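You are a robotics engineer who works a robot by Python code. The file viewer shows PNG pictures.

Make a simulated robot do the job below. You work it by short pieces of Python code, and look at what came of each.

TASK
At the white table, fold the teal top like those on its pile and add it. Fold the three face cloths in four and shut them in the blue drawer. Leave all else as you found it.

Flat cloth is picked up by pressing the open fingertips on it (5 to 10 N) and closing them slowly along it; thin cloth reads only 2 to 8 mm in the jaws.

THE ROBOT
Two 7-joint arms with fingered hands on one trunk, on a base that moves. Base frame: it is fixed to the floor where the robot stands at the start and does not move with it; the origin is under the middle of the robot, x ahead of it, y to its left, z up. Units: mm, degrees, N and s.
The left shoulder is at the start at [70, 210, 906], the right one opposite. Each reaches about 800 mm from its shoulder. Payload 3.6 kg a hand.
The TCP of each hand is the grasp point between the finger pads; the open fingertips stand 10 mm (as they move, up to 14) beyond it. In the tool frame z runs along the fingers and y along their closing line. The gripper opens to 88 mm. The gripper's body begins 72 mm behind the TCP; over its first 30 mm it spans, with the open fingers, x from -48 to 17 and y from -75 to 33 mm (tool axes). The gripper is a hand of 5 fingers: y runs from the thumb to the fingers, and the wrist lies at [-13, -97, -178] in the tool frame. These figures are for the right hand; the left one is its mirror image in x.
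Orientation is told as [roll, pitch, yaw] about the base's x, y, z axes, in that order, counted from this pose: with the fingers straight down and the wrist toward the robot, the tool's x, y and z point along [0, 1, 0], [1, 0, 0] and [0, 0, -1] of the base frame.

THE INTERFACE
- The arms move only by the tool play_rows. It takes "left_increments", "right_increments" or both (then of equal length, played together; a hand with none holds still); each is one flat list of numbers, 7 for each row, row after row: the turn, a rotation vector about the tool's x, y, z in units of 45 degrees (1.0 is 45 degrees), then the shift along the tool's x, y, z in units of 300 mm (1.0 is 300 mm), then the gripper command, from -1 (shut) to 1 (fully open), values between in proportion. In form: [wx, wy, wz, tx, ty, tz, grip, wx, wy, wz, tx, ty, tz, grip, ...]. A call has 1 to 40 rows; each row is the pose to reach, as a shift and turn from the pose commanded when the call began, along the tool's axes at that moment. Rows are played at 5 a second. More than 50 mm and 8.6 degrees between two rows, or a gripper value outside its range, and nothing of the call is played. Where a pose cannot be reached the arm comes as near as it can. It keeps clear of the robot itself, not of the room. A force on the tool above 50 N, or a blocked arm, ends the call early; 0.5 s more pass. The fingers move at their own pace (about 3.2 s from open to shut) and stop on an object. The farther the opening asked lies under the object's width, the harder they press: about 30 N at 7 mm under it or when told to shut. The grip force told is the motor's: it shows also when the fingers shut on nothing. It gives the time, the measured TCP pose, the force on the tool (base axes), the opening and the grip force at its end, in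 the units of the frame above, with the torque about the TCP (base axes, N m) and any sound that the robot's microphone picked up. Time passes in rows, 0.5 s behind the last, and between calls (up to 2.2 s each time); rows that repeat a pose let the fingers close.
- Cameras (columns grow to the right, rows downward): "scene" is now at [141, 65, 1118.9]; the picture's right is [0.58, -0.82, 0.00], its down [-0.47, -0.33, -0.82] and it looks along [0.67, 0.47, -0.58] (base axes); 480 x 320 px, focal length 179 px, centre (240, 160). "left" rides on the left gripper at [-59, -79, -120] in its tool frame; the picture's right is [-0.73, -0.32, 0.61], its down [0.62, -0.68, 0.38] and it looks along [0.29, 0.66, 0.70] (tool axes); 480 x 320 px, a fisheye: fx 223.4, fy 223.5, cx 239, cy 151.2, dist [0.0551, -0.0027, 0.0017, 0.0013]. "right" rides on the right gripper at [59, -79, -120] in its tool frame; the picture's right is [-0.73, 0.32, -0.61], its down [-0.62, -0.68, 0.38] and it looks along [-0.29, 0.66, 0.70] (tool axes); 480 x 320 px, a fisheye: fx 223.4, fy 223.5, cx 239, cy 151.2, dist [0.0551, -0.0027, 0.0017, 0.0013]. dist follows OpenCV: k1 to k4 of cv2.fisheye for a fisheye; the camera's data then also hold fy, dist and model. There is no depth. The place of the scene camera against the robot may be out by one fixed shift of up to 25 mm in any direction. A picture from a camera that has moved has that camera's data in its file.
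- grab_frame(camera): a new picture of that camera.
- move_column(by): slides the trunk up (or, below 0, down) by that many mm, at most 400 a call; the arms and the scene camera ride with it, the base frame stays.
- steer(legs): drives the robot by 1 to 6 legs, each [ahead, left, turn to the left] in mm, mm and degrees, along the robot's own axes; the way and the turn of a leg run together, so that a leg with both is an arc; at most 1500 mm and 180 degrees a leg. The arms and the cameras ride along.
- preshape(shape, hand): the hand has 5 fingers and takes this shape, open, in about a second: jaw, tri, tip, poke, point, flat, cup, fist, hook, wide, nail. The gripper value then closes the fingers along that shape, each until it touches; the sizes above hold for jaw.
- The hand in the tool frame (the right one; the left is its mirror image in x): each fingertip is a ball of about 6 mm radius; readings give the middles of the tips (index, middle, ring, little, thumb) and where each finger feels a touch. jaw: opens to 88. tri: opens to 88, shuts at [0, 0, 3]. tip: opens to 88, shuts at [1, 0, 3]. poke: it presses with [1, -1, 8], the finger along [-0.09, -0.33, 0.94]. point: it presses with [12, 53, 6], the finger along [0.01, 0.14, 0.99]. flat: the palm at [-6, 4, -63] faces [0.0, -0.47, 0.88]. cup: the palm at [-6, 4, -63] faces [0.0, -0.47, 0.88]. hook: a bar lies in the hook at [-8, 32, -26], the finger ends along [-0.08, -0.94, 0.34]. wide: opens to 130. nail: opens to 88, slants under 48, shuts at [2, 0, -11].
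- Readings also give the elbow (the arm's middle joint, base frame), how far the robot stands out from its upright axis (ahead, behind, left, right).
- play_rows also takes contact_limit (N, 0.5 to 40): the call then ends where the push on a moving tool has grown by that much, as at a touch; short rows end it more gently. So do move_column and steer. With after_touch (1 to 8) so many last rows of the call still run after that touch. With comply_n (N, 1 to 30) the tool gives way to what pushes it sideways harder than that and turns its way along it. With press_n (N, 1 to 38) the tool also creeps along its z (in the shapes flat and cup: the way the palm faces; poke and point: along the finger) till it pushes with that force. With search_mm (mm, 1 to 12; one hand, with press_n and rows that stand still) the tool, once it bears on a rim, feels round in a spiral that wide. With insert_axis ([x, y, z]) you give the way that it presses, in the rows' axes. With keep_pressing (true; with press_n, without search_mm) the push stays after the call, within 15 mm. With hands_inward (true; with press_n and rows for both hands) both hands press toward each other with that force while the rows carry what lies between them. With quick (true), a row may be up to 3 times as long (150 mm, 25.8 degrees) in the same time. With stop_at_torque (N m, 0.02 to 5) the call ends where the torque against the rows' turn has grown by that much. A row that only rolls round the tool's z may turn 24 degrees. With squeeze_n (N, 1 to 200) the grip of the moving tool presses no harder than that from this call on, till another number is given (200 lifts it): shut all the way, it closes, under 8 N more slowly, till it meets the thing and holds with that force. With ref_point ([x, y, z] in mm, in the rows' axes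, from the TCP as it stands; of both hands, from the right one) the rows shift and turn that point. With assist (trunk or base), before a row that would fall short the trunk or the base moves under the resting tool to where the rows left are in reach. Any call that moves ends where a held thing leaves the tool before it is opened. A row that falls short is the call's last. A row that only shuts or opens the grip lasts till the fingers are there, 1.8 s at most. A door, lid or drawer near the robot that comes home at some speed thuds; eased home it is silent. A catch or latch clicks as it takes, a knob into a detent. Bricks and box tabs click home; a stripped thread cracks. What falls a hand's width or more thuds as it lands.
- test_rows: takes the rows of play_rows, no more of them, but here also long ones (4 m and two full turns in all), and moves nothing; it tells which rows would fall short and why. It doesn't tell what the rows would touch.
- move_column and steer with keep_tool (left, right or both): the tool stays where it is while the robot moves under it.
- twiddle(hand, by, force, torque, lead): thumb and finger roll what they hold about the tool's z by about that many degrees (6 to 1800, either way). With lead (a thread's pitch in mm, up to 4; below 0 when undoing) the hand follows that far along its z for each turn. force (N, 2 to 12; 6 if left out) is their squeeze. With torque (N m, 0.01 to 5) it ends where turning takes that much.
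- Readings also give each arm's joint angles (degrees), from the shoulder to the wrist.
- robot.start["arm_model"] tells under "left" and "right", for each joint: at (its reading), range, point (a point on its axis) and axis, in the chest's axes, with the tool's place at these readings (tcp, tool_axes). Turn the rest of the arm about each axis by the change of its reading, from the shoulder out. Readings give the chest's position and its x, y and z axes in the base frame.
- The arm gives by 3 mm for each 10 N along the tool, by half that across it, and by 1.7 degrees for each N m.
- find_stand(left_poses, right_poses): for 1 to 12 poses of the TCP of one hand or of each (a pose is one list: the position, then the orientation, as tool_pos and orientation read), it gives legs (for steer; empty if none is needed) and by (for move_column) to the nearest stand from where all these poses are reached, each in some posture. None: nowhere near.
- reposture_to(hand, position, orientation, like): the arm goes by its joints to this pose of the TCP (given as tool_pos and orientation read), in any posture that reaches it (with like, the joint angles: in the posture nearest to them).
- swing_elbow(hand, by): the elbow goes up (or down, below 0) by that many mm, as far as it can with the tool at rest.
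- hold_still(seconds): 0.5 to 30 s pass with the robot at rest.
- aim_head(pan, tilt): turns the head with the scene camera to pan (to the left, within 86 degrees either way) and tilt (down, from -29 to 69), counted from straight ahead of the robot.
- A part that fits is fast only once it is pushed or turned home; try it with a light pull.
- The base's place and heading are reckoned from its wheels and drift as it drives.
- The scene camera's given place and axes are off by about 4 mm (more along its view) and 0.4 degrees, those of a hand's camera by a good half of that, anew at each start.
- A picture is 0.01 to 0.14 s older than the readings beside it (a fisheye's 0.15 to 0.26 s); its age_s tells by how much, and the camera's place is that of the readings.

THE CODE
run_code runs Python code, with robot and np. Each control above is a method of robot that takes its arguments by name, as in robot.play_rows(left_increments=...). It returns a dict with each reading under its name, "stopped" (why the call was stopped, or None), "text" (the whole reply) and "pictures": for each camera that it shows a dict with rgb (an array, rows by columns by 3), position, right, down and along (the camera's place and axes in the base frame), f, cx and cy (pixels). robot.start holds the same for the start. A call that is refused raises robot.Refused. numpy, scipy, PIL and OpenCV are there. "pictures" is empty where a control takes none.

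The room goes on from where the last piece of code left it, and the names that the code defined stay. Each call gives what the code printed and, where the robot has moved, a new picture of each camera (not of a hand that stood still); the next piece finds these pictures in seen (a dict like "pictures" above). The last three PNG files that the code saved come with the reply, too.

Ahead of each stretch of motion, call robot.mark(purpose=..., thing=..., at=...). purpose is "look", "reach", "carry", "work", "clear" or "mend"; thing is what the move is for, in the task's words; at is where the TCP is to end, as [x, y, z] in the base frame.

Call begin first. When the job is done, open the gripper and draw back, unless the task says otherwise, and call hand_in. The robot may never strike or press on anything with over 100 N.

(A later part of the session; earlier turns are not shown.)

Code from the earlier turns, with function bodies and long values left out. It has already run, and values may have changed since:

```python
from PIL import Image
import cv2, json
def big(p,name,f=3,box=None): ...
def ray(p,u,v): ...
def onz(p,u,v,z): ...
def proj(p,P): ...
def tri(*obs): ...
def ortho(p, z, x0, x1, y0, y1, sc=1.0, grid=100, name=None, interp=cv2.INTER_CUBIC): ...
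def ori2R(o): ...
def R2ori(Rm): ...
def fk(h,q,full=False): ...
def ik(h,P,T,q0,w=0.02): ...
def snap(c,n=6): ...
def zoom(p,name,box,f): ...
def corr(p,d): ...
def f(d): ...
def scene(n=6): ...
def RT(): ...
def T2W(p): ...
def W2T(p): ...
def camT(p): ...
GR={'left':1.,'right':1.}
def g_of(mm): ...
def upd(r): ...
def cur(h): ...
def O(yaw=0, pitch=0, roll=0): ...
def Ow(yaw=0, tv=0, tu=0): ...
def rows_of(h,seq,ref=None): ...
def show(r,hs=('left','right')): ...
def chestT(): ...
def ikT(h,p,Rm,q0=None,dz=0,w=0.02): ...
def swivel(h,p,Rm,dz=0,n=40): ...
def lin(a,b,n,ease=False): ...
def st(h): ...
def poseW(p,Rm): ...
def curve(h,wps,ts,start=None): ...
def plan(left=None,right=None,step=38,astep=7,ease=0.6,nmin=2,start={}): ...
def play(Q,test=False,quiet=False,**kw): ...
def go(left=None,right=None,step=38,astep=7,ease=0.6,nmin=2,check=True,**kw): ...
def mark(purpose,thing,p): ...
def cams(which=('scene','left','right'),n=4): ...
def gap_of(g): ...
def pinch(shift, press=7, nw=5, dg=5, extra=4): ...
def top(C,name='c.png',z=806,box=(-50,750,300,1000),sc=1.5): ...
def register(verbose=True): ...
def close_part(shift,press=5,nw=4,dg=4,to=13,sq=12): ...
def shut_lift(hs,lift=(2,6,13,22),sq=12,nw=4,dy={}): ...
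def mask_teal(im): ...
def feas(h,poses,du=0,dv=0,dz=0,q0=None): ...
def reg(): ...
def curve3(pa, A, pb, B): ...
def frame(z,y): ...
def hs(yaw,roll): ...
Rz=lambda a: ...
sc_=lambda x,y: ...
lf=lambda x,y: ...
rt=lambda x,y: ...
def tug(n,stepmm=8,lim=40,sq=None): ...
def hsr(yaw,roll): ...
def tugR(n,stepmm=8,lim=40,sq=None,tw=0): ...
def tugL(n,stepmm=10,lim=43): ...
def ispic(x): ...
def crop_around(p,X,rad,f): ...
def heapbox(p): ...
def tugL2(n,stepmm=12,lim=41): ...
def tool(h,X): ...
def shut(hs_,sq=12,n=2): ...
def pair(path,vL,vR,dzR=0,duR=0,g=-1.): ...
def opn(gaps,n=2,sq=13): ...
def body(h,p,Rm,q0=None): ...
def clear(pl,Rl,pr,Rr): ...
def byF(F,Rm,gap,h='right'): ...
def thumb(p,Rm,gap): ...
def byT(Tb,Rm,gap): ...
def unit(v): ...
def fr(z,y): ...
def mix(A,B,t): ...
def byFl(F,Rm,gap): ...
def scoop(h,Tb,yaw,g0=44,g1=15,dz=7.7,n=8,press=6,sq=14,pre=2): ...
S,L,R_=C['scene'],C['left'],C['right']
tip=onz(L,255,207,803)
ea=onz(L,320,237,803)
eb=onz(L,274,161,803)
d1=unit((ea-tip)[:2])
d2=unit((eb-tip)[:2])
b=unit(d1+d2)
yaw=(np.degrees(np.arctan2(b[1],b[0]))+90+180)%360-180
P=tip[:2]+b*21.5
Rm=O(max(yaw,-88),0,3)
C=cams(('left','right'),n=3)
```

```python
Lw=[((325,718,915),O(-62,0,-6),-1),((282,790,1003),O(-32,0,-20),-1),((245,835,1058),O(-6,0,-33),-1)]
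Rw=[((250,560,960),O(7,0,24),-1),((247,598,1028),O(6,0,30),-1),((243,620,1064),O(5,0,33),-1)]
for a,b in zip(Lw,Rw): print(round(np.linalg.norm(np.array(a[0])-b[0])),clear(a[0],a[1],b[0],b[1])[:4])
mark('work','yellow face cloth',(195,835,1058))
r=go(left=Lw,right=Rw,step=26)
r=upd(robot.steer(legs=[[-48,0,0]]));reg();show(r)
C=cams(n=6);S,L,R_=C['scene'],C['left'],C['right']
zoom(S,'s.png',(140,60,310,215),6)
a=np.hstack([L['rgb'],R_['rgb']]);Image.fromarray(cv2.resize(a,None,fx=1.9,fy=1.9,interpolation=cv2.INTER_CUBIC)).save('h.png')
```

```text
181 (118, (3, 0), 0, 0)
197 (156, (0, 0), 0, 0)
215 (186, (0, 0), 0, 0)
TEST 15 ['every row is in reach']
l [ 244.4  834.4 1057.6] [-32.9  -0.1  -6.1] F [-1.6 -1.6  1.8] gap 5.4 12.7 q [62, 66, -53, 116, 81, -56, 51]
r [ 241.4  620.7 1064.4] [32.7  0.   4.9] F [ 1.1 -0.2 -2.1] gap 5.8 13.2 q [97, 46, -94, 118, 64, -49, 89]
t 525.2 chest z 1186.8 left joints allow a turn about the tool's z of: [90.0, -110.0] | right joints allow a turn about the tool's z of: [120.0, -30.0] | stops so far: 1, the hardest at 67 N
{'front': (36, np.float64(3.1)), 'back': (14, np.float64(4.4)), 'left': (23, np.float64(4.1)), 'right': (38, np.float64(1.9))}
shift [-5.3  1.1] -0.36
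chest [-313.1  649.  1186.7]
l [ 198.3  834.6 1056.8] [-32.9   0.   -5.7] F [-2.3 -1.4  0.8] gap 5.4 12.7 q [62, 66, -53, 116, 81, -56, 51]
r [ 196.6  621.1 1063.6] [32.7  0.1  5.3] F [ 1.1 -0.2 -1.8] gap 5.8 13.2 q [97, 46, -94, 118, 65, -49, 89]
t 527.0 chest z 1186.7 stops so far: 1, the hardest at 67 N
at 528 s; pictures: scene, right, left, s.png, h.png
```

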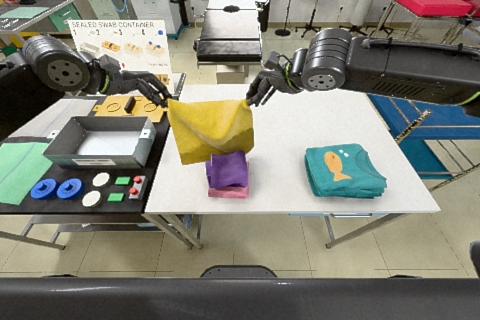

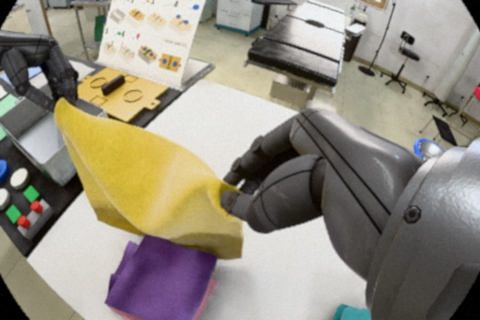

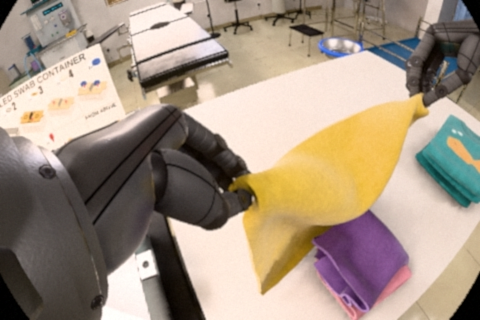

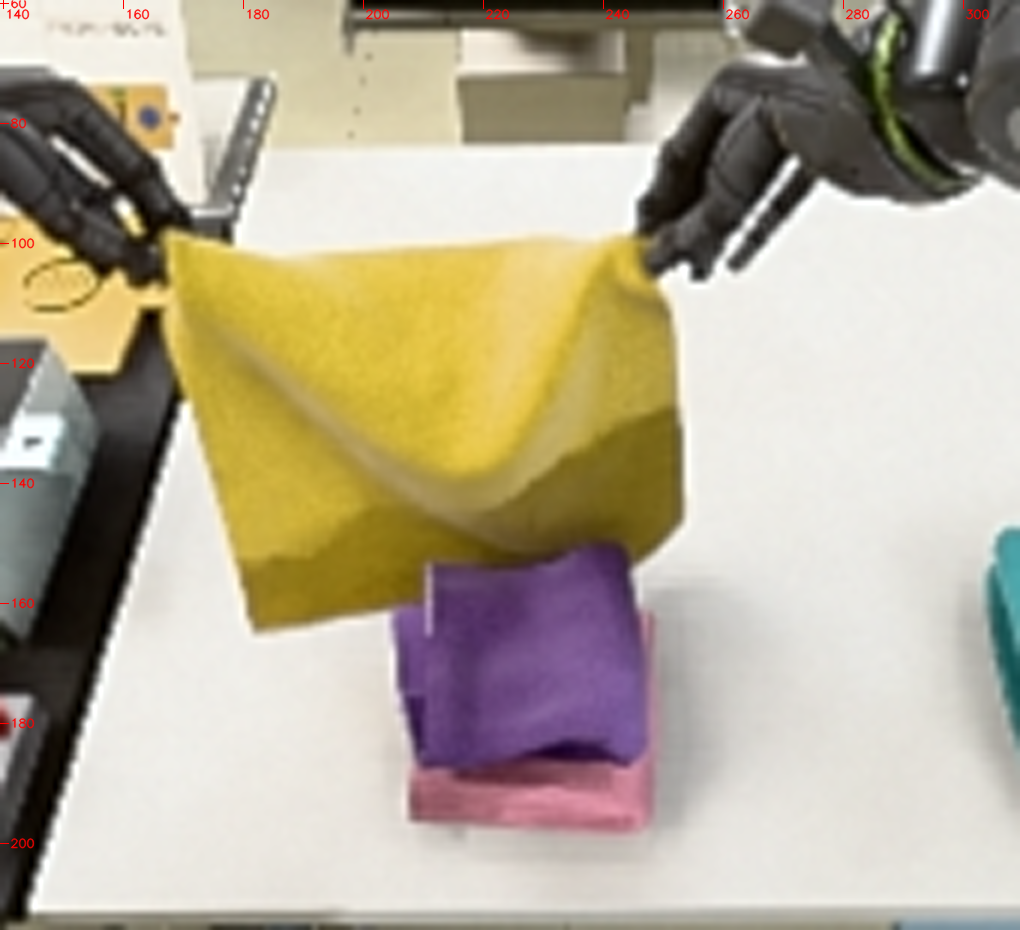

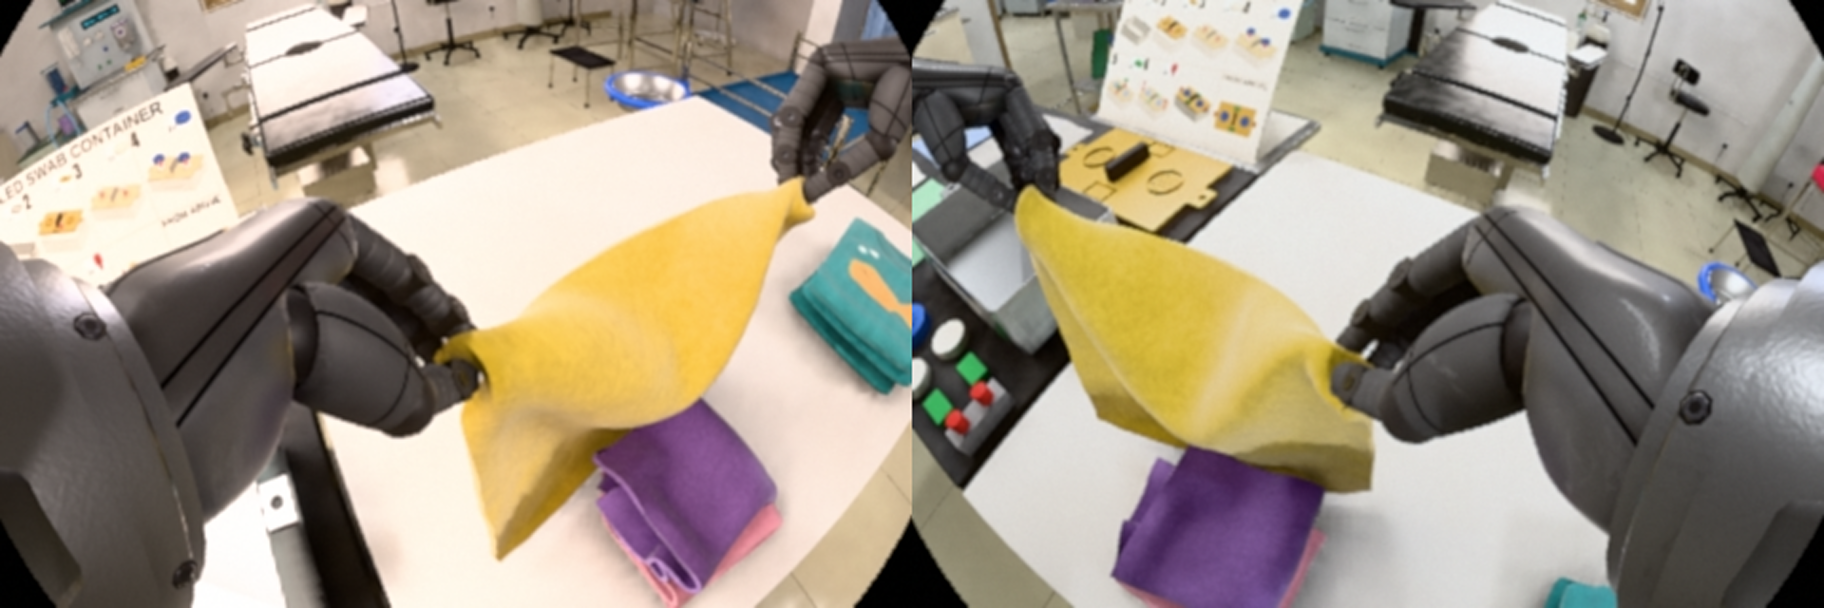

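```python
C=cams(n=8);S,L,R_=C['scene'],C['left'],C['right']
zoom(R_,'a.png',(80,170,270,320),5);zoom(L,'b.png',(230,170,420,320),5)
print('C0',tri((S,253.3,147),(R_,242,258)));print('C1',tri((S,182,164.5),(L,262.5,294),(R_,98,219)))
print('pur fl',tri((S,210.7,153.5),(L,313,238)),'pur fr',tri((S,243.5,150.5),(R_,217,258)))
print('pur nl',tri((S,209,186),(L,366,310)))
```

```text
C0 (array([219.8, 593.4, 854.3]), [0.9, 0.9])
C1 (array([157. , 848.1, 829.4]), [0.6, 1.7, 1.2])
pur fl (array([188.2, 744.6, 856.9]), [1.4, 1.4]) pur fr (array([202.9, 628.3, 854.3]), [1.7, 1.7])
pur nl (array([ 58.1, 738.2, 859.5]), [1.1, 1.1])
at 528 s; pictures: a.png, b.png
```

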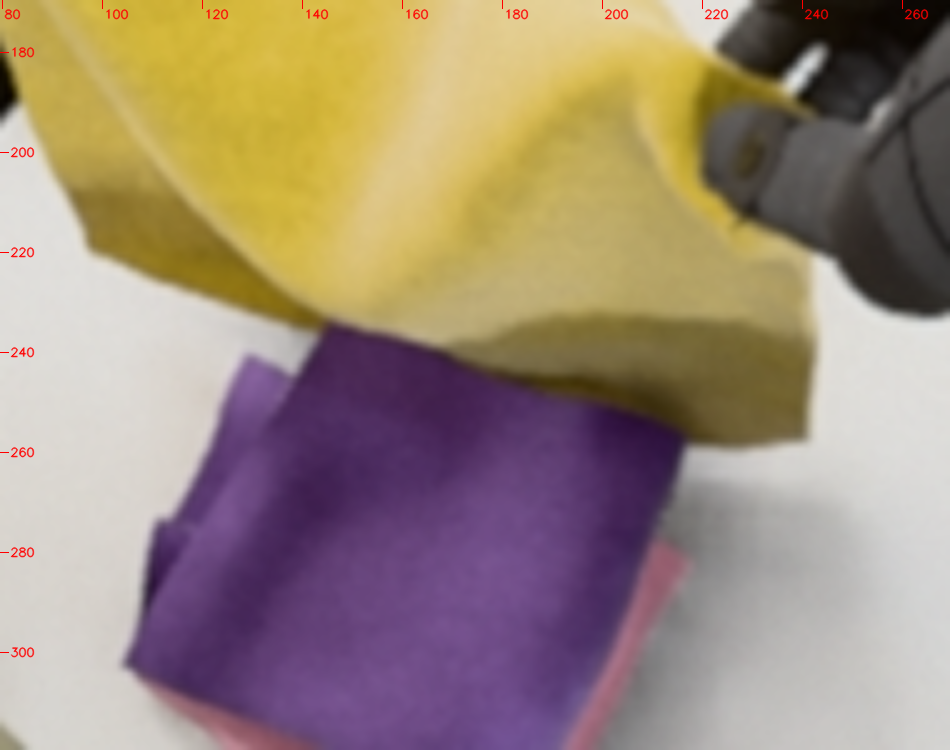

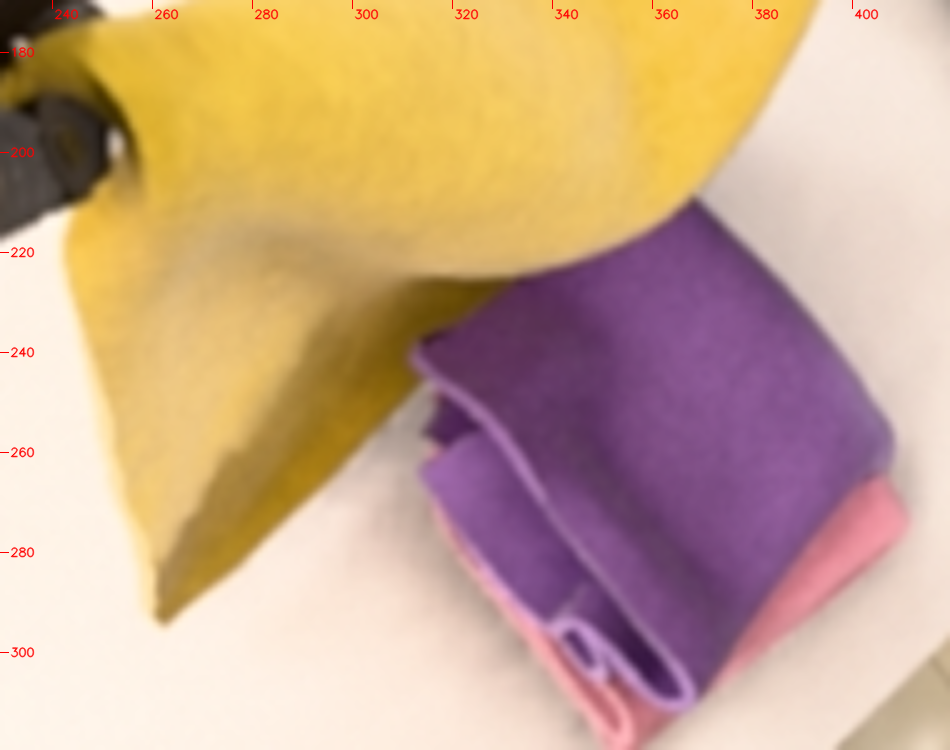

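```python
Lw=[((212,846,1040),O(-6,0,-34),-1),((190,846,1015),O(-6,0,-35),-1),((148,843,982),O(-6,2,-36),-1),((102,839,942),O(-6,6,-36),-1),((68,835,914),O(-6,10,-36),-1)]
Rw=[((196,619,1070),O(5,0,34),-1),((168,620,1060),O(5,0,35),-1),((132,621,1032),O(5,2,36),-1),((96,622,998),O(5,6,36),-1),((68,623,974),O(5,10,36),-1)]
print([round(np.linalg.norm(np.array(a[0])-b[0])) for a,b in zip(Lw,Rw)])
r=go(left=Lw,right=Rw,step=20)
C=cams(n=6);S,L,R_=C['scene'],C['left'],C['right']
zoom(S,'s.png',(140,100,310,225),6)
a=np.hstack([L['rgb'],R_['rgb']]);Image.fromarray(cv2.resize(a,None,fx=1.9,fy=1.9,interpolation=cv2.INTER_CUBIC)).save('h.png')
```

```text
[230, 231, 228, 224, 220]
TEST 11 ['every row is in reach']
l [ 66.7 835.6 914.7] [-36.2   9.8  -5.9] F [-1.7 -2.5  2.9] gap 5.2 13.2 q [37, 81, -61, 132, 68, -35, 60]
r [ 66.7 623.1 974.1] [36.1 10.   5.3] F [ 1.5  0.  -1.8] gap 5.8 12.7 q [84, 53, -98, 139, 47, -53, 109]
t 531.0 chest z 1186.4 left joints allow a turn about the tool's z of: [10.0, -160.0] | right joints allow a turn about the tool's z of: [140.0, -360.0] | stops so far: 1, the hardest at 67 N
at 531 s; pictures: scene, right, left, s.png, h.png
```

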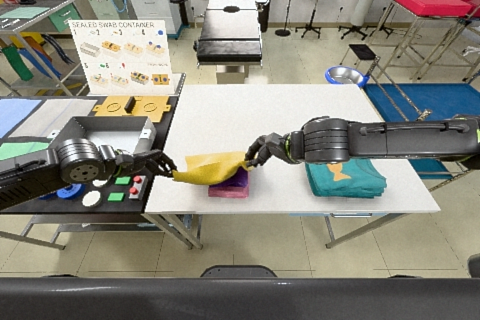

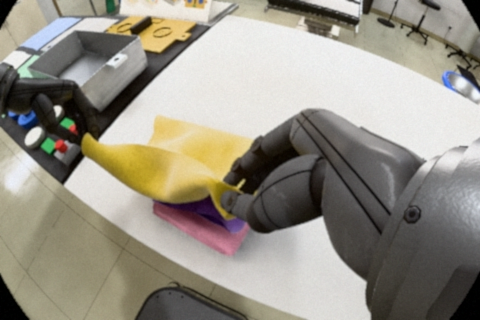

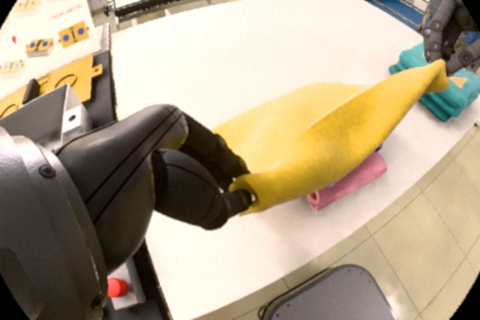

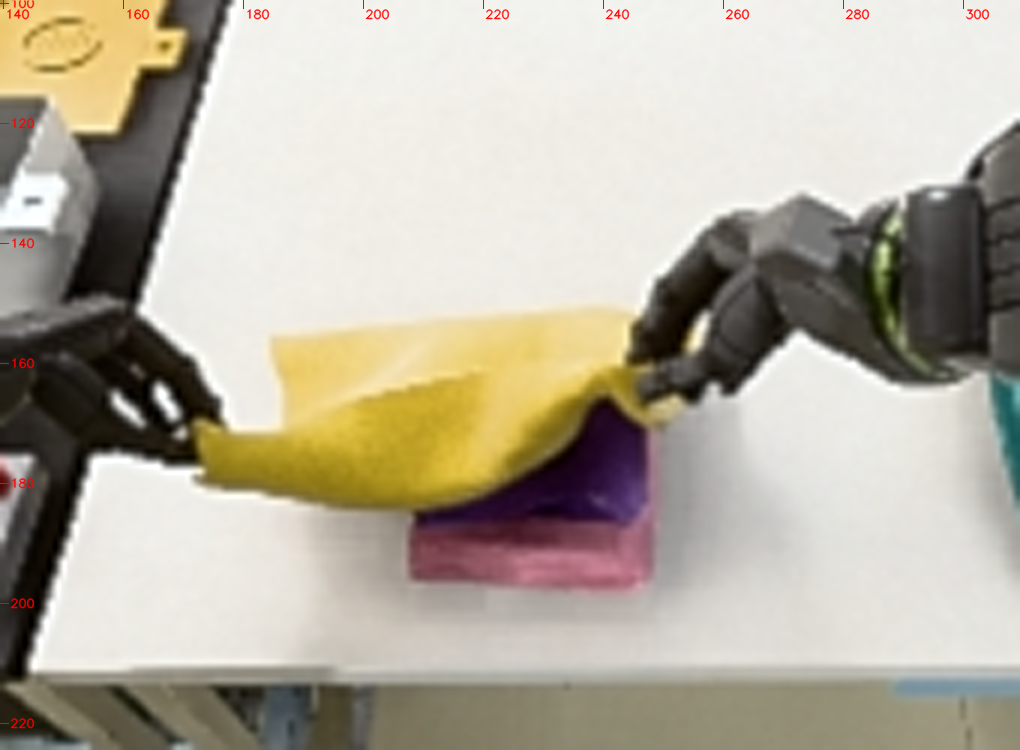

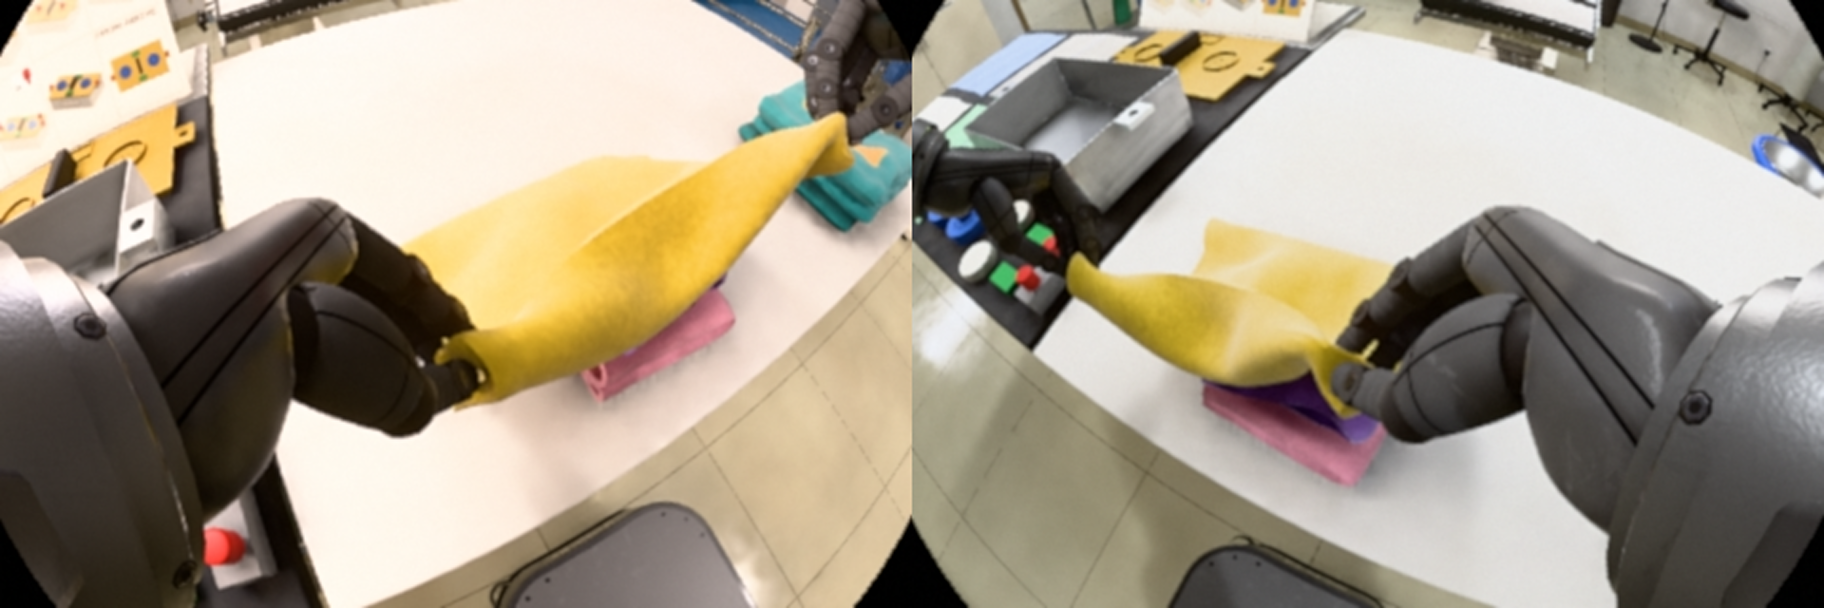

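```python
print('C1',tri((S,184.7,156),(R_,157,116)))
for x in curve3(S,[(200,154),(215,152.5),(228,151.5),(238,150.7)],L,[(214,129),(240,113),(270,100),(300,89),(320,83),(340,82),(370,85)]): print('far',x)
for x in curve3(S,[(185,172),(200,165),(215,161),(230,160)],R_,[(88,136),(105,146),(130,144),(160,145),(185,156),(200,168),(222,182)]): print('top',x)
zoom(L,'b.png',(200,50,460,230),4);zoom(R_,'a.png',(70,100,270,260),5);
```

```text
C1 (array([206.4, 851.8, 812.3]), [0.6, 0.6])
far (array([192.7, 786.2, 844.8]), 0.0)
far (array([278.6, 751.3, 742.1]), 0.0)
far (array([410.2, 709.4, 580.2]), 0.0)
far (array([278.8, 651.3, 755.7]), 0.0)
top (array([ 76.1, 801.8, 912.3]), 0.0)
top (array([ 55.2, 742.7, 981.8]), 0.1)
top (array([  47.7,  700.9, 1010.8]), 0.0)
top (array([ 82.5, 668.7, 965.8]), 0.0)
at 531 s; pictures: b.png, a.png
```

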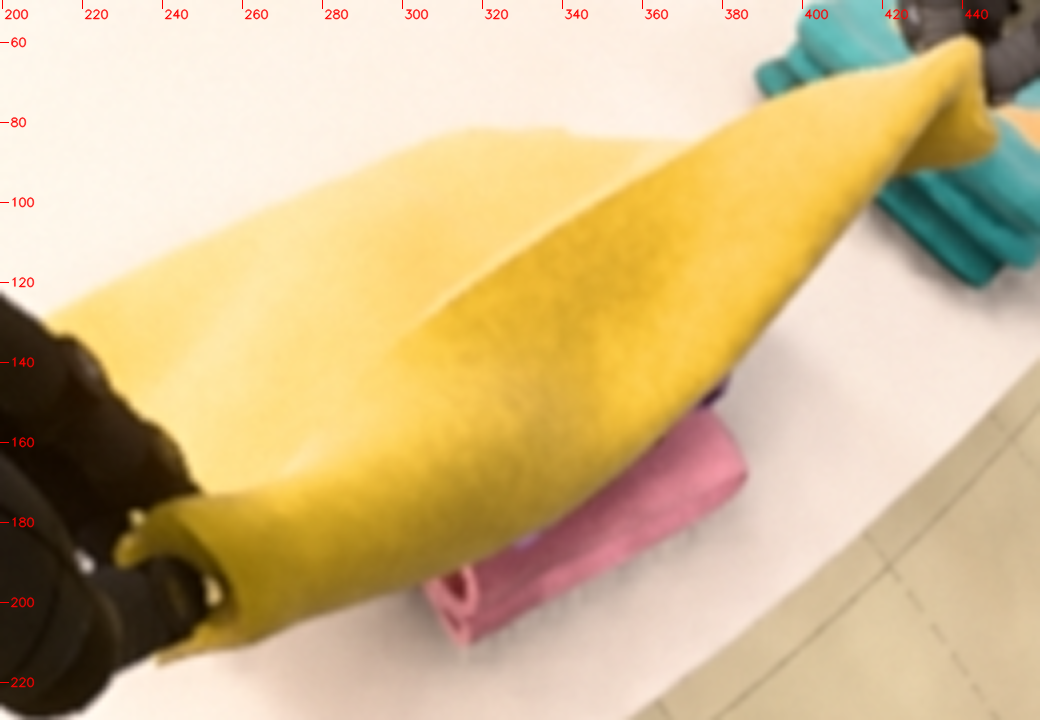

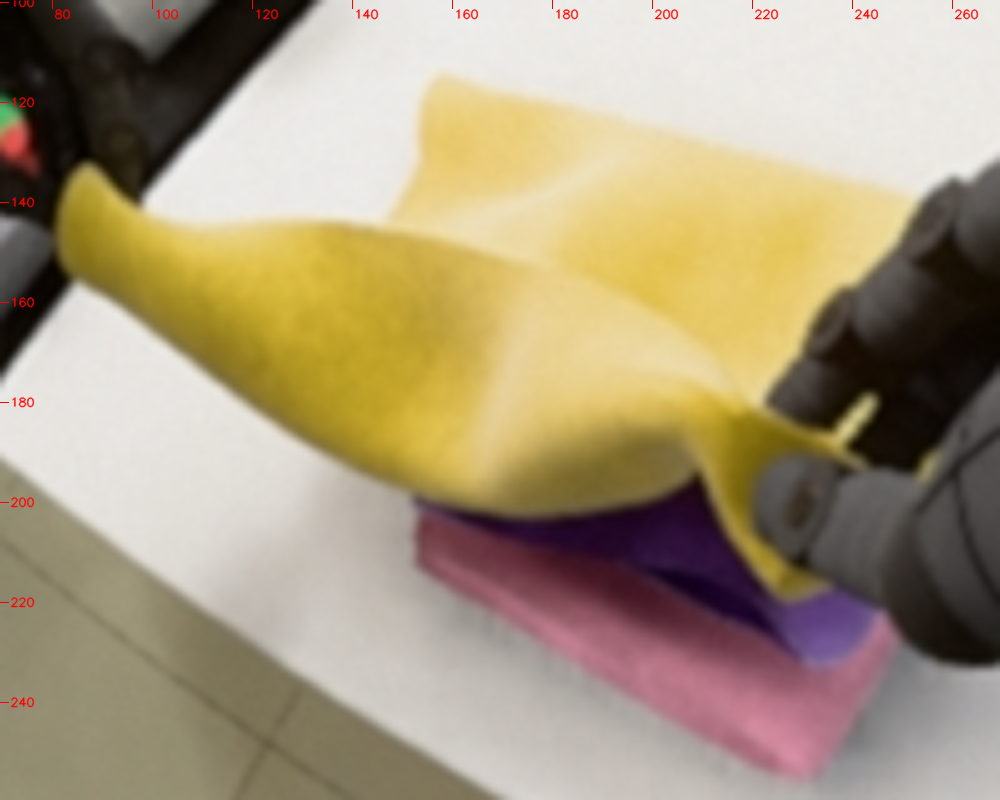

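```python
Lw=[((92,840,916),O(-6,10,-34),-1),((140,841,895),O(-6,11,-28),-1),((184,841,846),O(-6,14,-20),-1)]
Rw=[((92,617,972),O(5,10,34),-1),((142,616,948),O(5,11,28),-1),((190,616,902),O(5,14,20),-1)]
print([round(np.linalg.norm(np.array(a[0])-b[0])) for a,b in zip(Lw,Rw)])
mark('work','yellow face cloth',(184,841,846))
r=go(left=Lw,right=Rw,step=20)
C=cams(n=6);S,L,R_=C['scene'],C['left'],C['right']
zoom(S,'s.png',(150,110,290,215),7)
a=np.hstack([L['rgb'],R_['rgb']]);Image.fromarray(cv2.resize(a,None,fx=1.9,fy=1.9,interpolation=cv2.INTER_CUBIC)).save('h.png')
```

```text
[230, 231, 232]
TEST 8 ['every row is in reach']
l [183.5 840.6 845.8] [-19.7  14.2  -6.2] F [-0.4 -2.   1.9] gap 5.2 12.9 q [50, 55, -66, 103, 64, -56, 47]
r [190.3 615.2 902.9] [20. 14.  5.] F [ 1.2  0.1 -1.5] gap 5.8 12.5 q [87, 36, -105, 105, 64, -51, 84]
t 533.2 chest z 1187.0 left joints allow a turn about the tool's z of: [90.0, -110.0] | right joints allow a turn about the tool's z of: [100.0, -30.0] | stops so far: 1, the hardest at 67 N
at 533 s; pictures: scene, right, left, s.png, h.png
```

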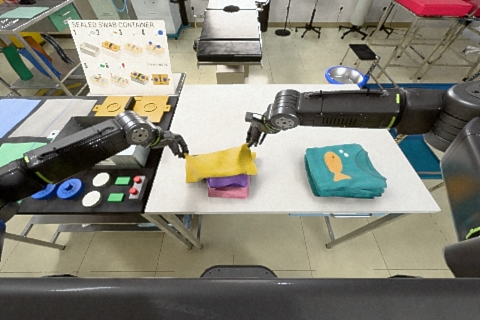

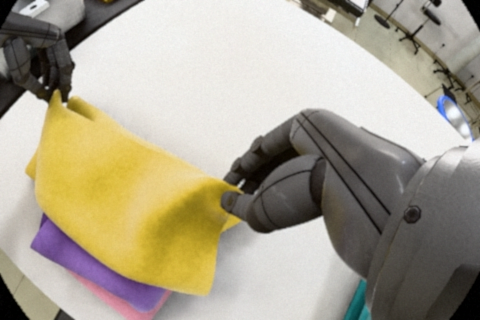

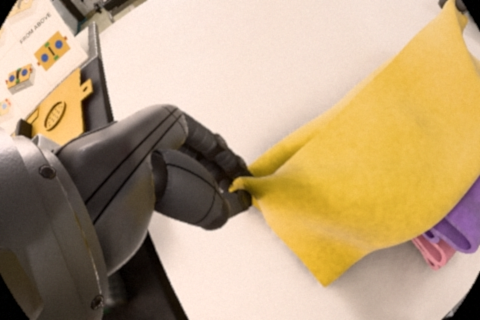

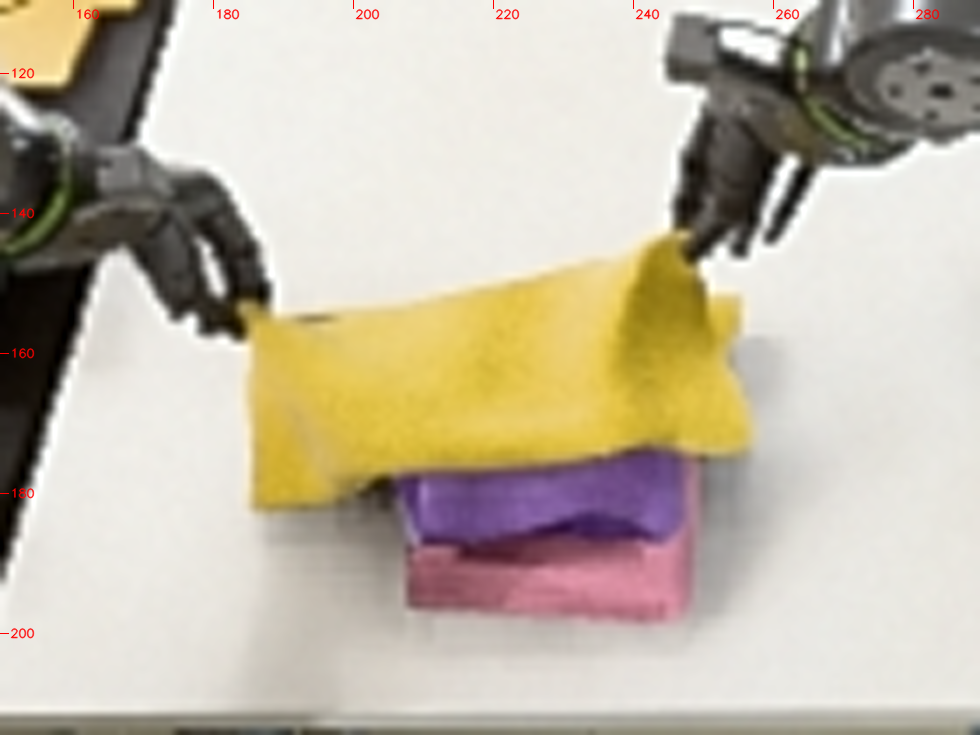

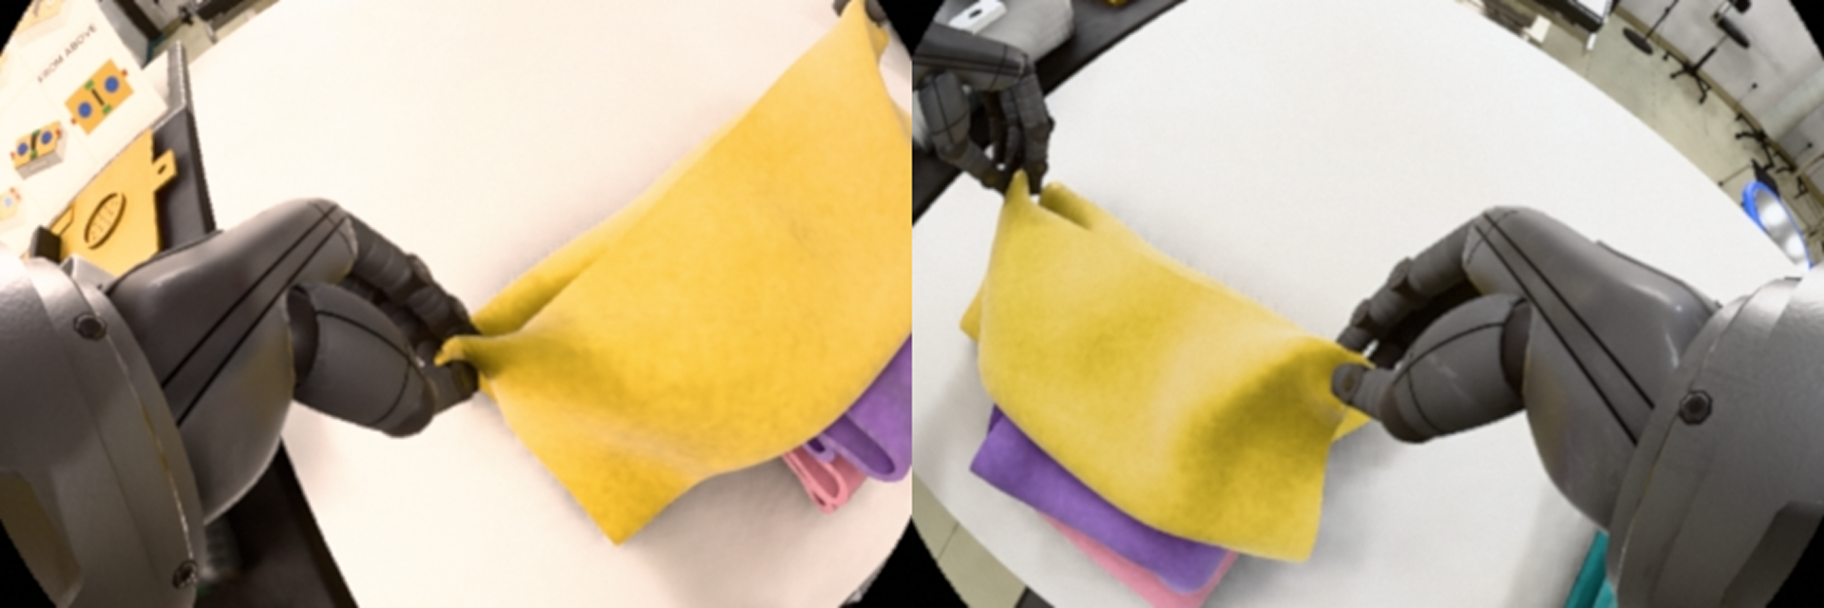

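```python
print('fold R',tri((S,256.5,174),(R_,209,295)),'C0',tri((S,255,152),(R_,240,219)),'fold L',tri((S,186,182),(L,325,286)))
mark('clear','yellow face cloth',(250,600,930))
r=go(left=[((188,841,834),O(-6,16,-20),-1)],right=[((192,611,890),O(5,16,20),-1)],step=9,check=False,quiet=True)
r=opn({'left':26,'right':26},n=1)
Lw=[((214,845,838),O(-8,16,-19),g_of(28)),((240,850,860),O(-12,10,-14),g_of(32)),((290,870,950),O(-30,0,-8),g_of(40))]
Rw=[((218,608,892),O(6,16,19),g_of(28)),((243,610,912),O(14,10,14),g_of(32)),((215,670,965),O(48,4,5),g_of(44))]
for a,b in zip(Lw,Rw): print(clear(a[0],a[1],b[0],b[1])[:4])
r=go(left=Lw,right=Rw,step=24)
C=cams(n=6);S,L,R_=C['scene'],C['left'],C['right']
zoom(S,'s.png',(150,110,290,215),7)
a=np.hstack([L['rgb'],R_['rgb']]);Image.fromarray(cv2.resize(a,None,fx=1.9,fy=1.9,interpolation=cv2.INTER_CUBIC)).save('h.png')
```

```text
fold R (array([115.5, 583.7, 840. ]), [2.5, 2.5]) C0 (array([186.4, 592.7, 867.5]), [2.4, 2.4]) fold L (array([ 96.3, 827.7, 813.2]), [1.1, 1.1])
left 27.0 [[-4.7, 19.2, 3.8], [9.4, 19.1, 3.0], [23.0, 20.8, -0.4], [36.3, 20.9, -9.9], [0.2, -20.1, 1.3]]
right 27.7 [[5.3, 18.8, 3.8], [-10.0, 18.3, 2.9], [-22.7, 20.1, 0.2], [-35.4, 20.9, -10.0], [-0.2, -20.9, 2.8]]
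(172, (11, 11), 0, 0)
(168, (11, 11), 0, 0)
(149, (3, 3), 0, 0)
TEST 9 ['every row is in reach']
l [290.1 870.8 949.8] [ -8.    0.1 -29.8] F [ 0.5 -0.2  0.3] gap 39.8 0.2 q [65, 49, -62, 84, 80, -59, 2]
r [215.  670.7 964.6] [ 5.1  4.  48.1] F [ 1.1 -0.2 -1.2] gap 43.0 0.0 q [93, 26, -101, 94, 82, -48, 27]
t 537.9 chest z 1186.5 left joints allow a turn about the tool's z of: [50.0, -120.0] | right joints allow a turn about the tool's z of: [110.0, -70.0] | stops so far: 1, the hardest at 67 N
at 538 s; pictures: scene, right, left, s.png, h.png
```

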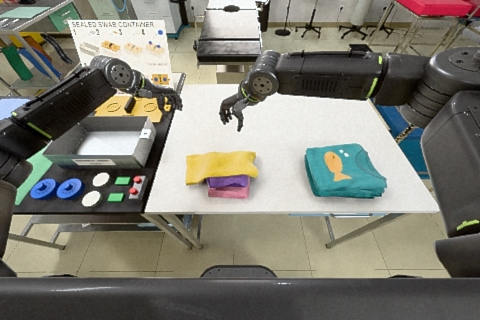

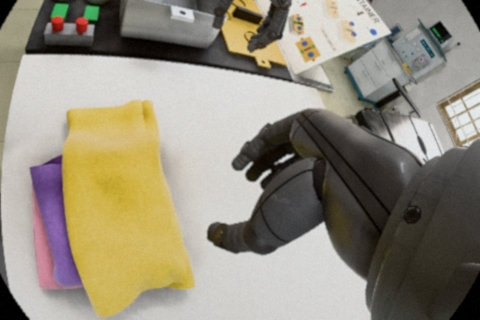

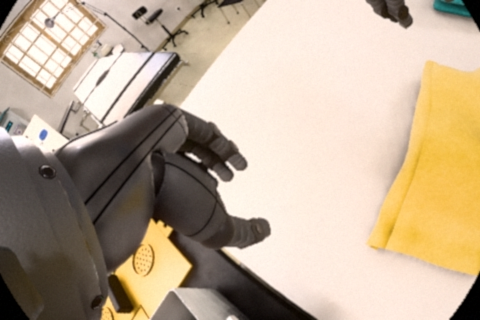

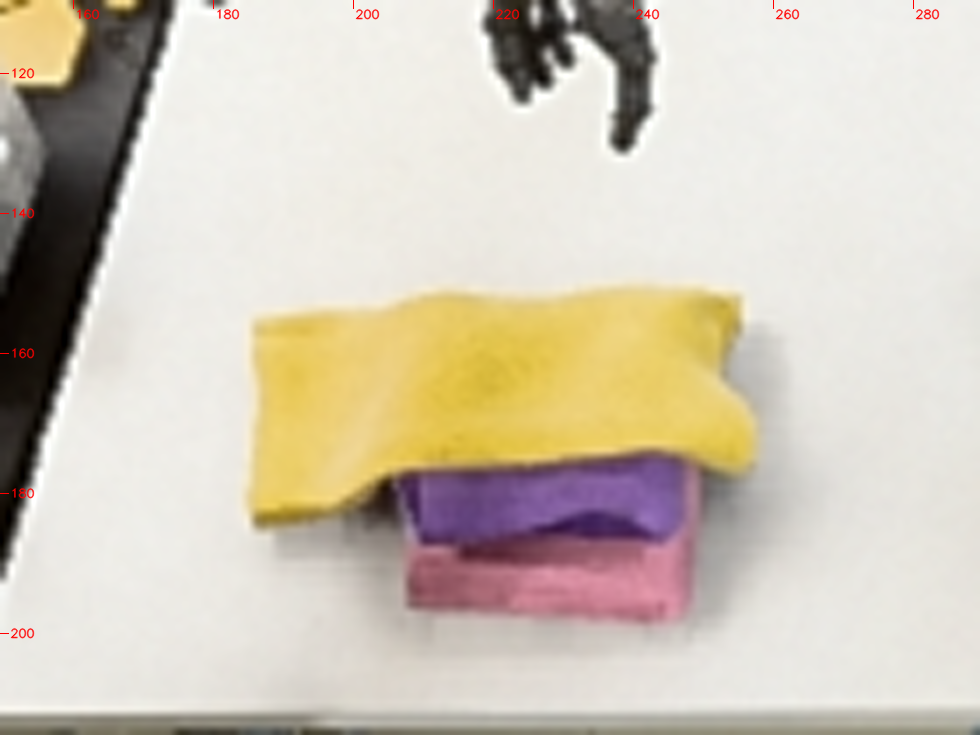

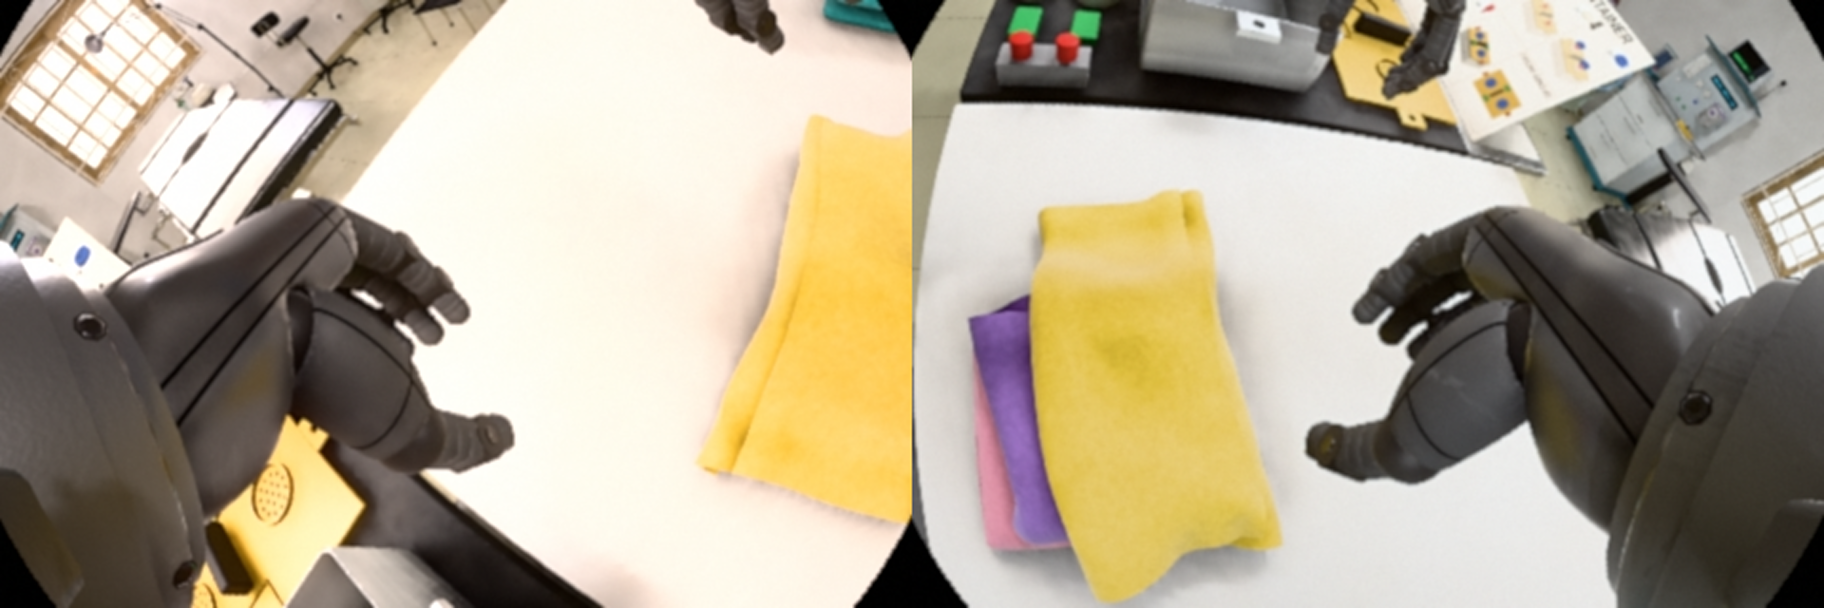

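```python
for px in [(67,111),(100,108),(125,105),(137,100),(150,101)]: print(onz(R_,*px,808))
Rm=O(94,10,0)
print(clear(*cur('left'),(148,822,815),Rm)[:4])
mark('reach','yellow face cloth',(148,822,815))
r=go(right=[((175,760,925),O(75,8,2),g_of(44)),((150,822,862),Rm,g_of(44))],step=30)
C=cams(n=6);S,L,R_=C['scene'],C['left'],C['right']
zoom(R_,'a.png',(40,100,300,320),4);zoom(L,'b.png',(340,120,480,320),5);ortho(R_,808,40,260,700,900,4,grid=20,name='c.png');
```

```text
[ 87.5 830.8 808. ]
[134.  835.9 808. ]
[170.5 841.8 808. ]
[189.1 851.6 808. ]
[209.4 850.8 808. ]
(67, (11, 10), 0, 0)
TEST 8 ['every row is in reach']
r [150.1 821.6 861.1] [-0.  10.2 94.1] F [ 0.6 -0.1 -1. ] gap 43.0 0.0 q [76, -5, -96, 65, 91, -55, -27]
t 540.0 chest z 1186.7 right joints allow a turn about the tool's z of: [100.0, -30.0] | stops so far: 1, the hardest at 67 N
at 540 s; pictures: scene, right, a.png, b.png, c.png
```

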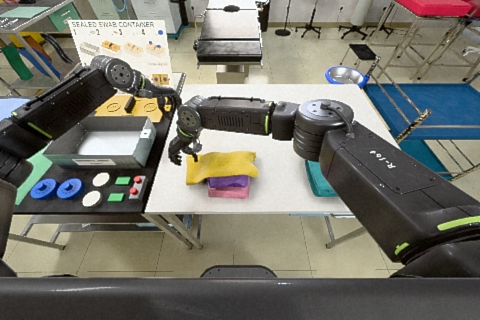

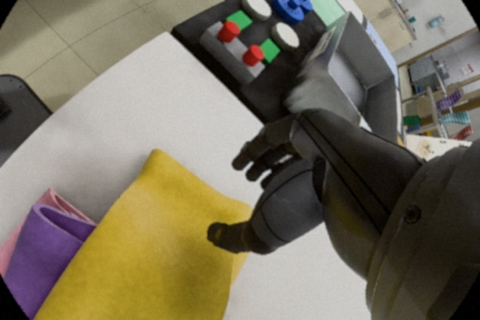

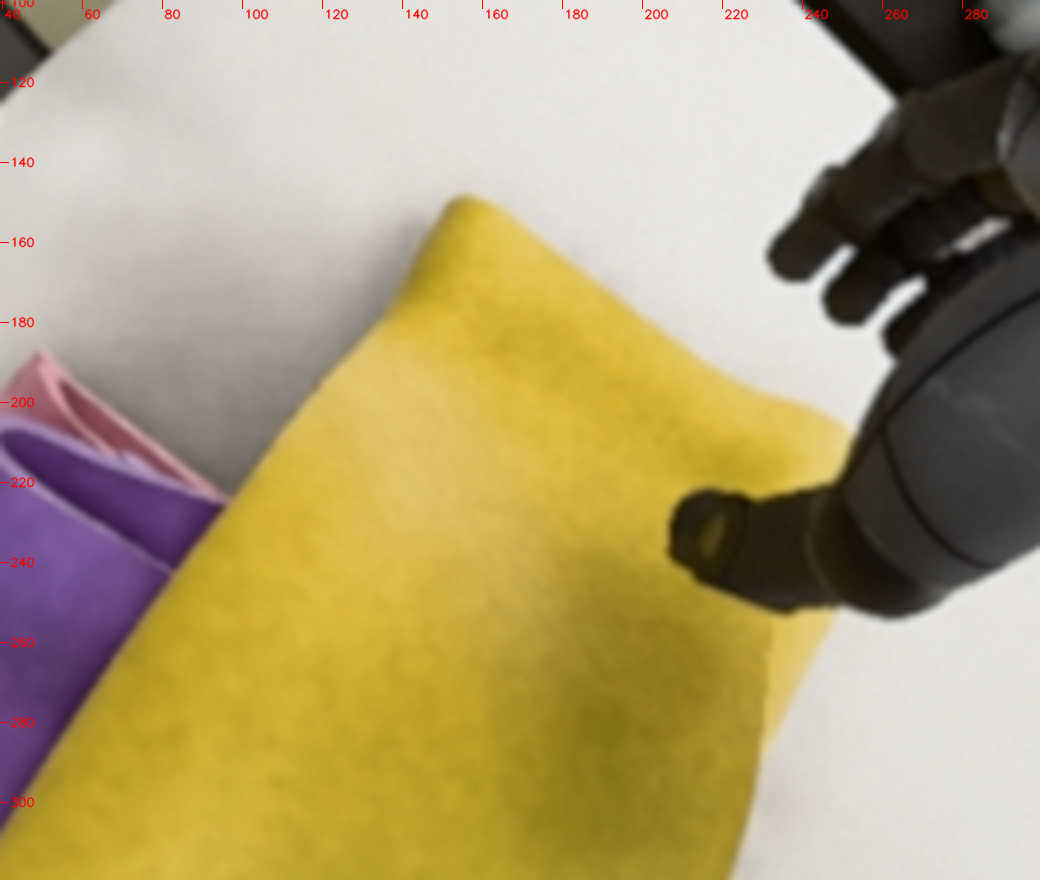

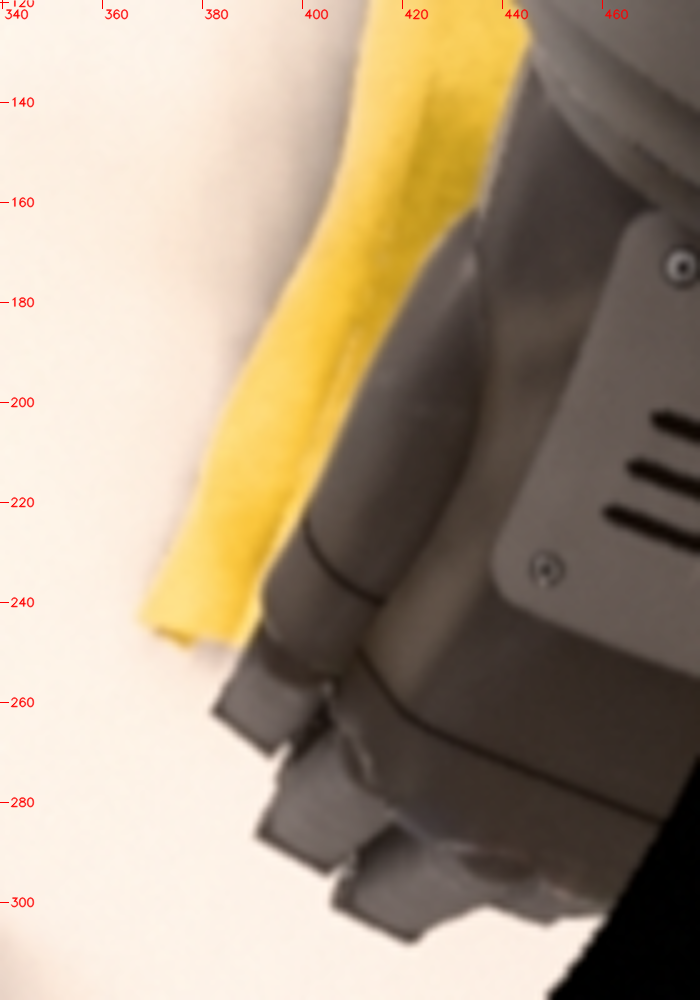

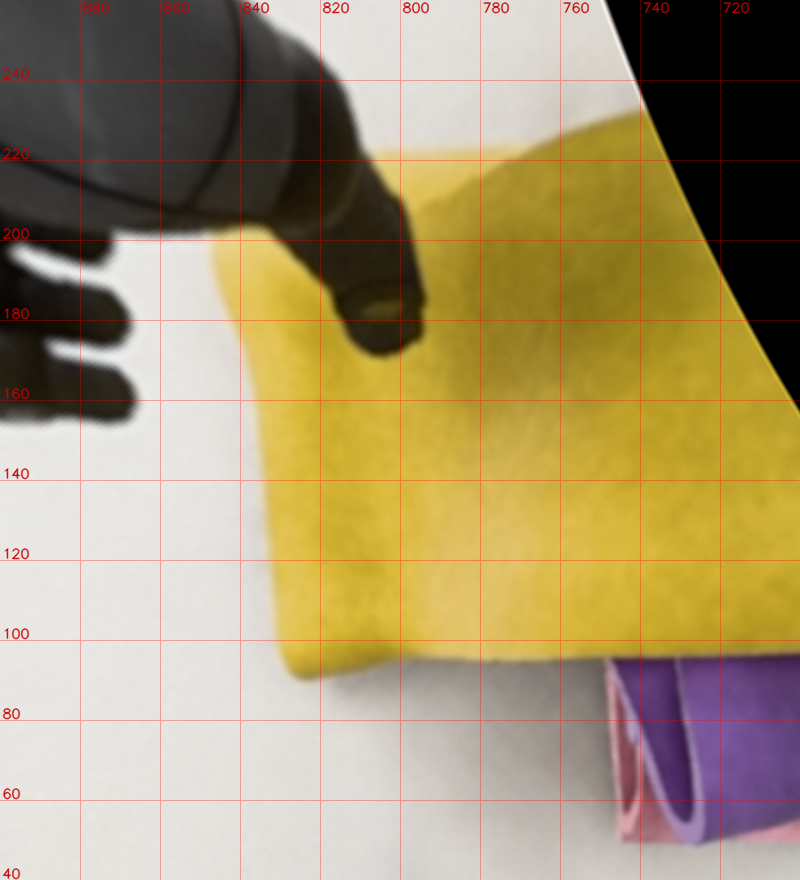

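```python
Rm=O(94,10,0)
r=go(right=[(byF((151,847,826),Rm,42),Rm,g_of(42)),(byF((151,845,808.5),Rm,42),Rm,g_of(42))],step=16,quiet=True)
r=upd(robot.play_rows(right_increments=[0,0,0,0,0,0,GR['right']]*3,press_n=5));show(r,['right'])
p,Rm=cur('right');print([(p+Rm@np.array(f)).round(1) for f in r['right_fingertips']])
C=cams(('right','left'),n=4);R_=C['right'];zoom(R_,'a.png',(80,100,300,300),4);ortho(R_,806,40,260,700,900,4,grid=20,name='c.png');
```

```text
TEST 3 ['every row is in reach']
r [150.9 820.1 814.2] [ 0.   9.7 94. ] F [0.6 0.9 7.6] gap 41.9 0.1 q [69, -6, -94, 59, 87, -54, -32]
t 542.5 chest z 1186.4 left_mean force: [0.4, 0.0, -0.29] | right_mean force: [0.43, 0.62, 3.46] | right_touch: [[7.8, 26.7, 10.0], -, -, -, -] | right joints allow a turn about the tool's z of: [100.0, -20.0] | stops so far: 1, the hardest at 67 N
[array([144.6, 844.6, 807.5]), array([157.5, 846.2, 806.8]), array([171.7, 849.2, 809.1]), array([183.7, 853.8, 819.4]), array([153. , 792.5, 816.6])]
at 543 s; pictures: scene, right, a.png, c.png
```

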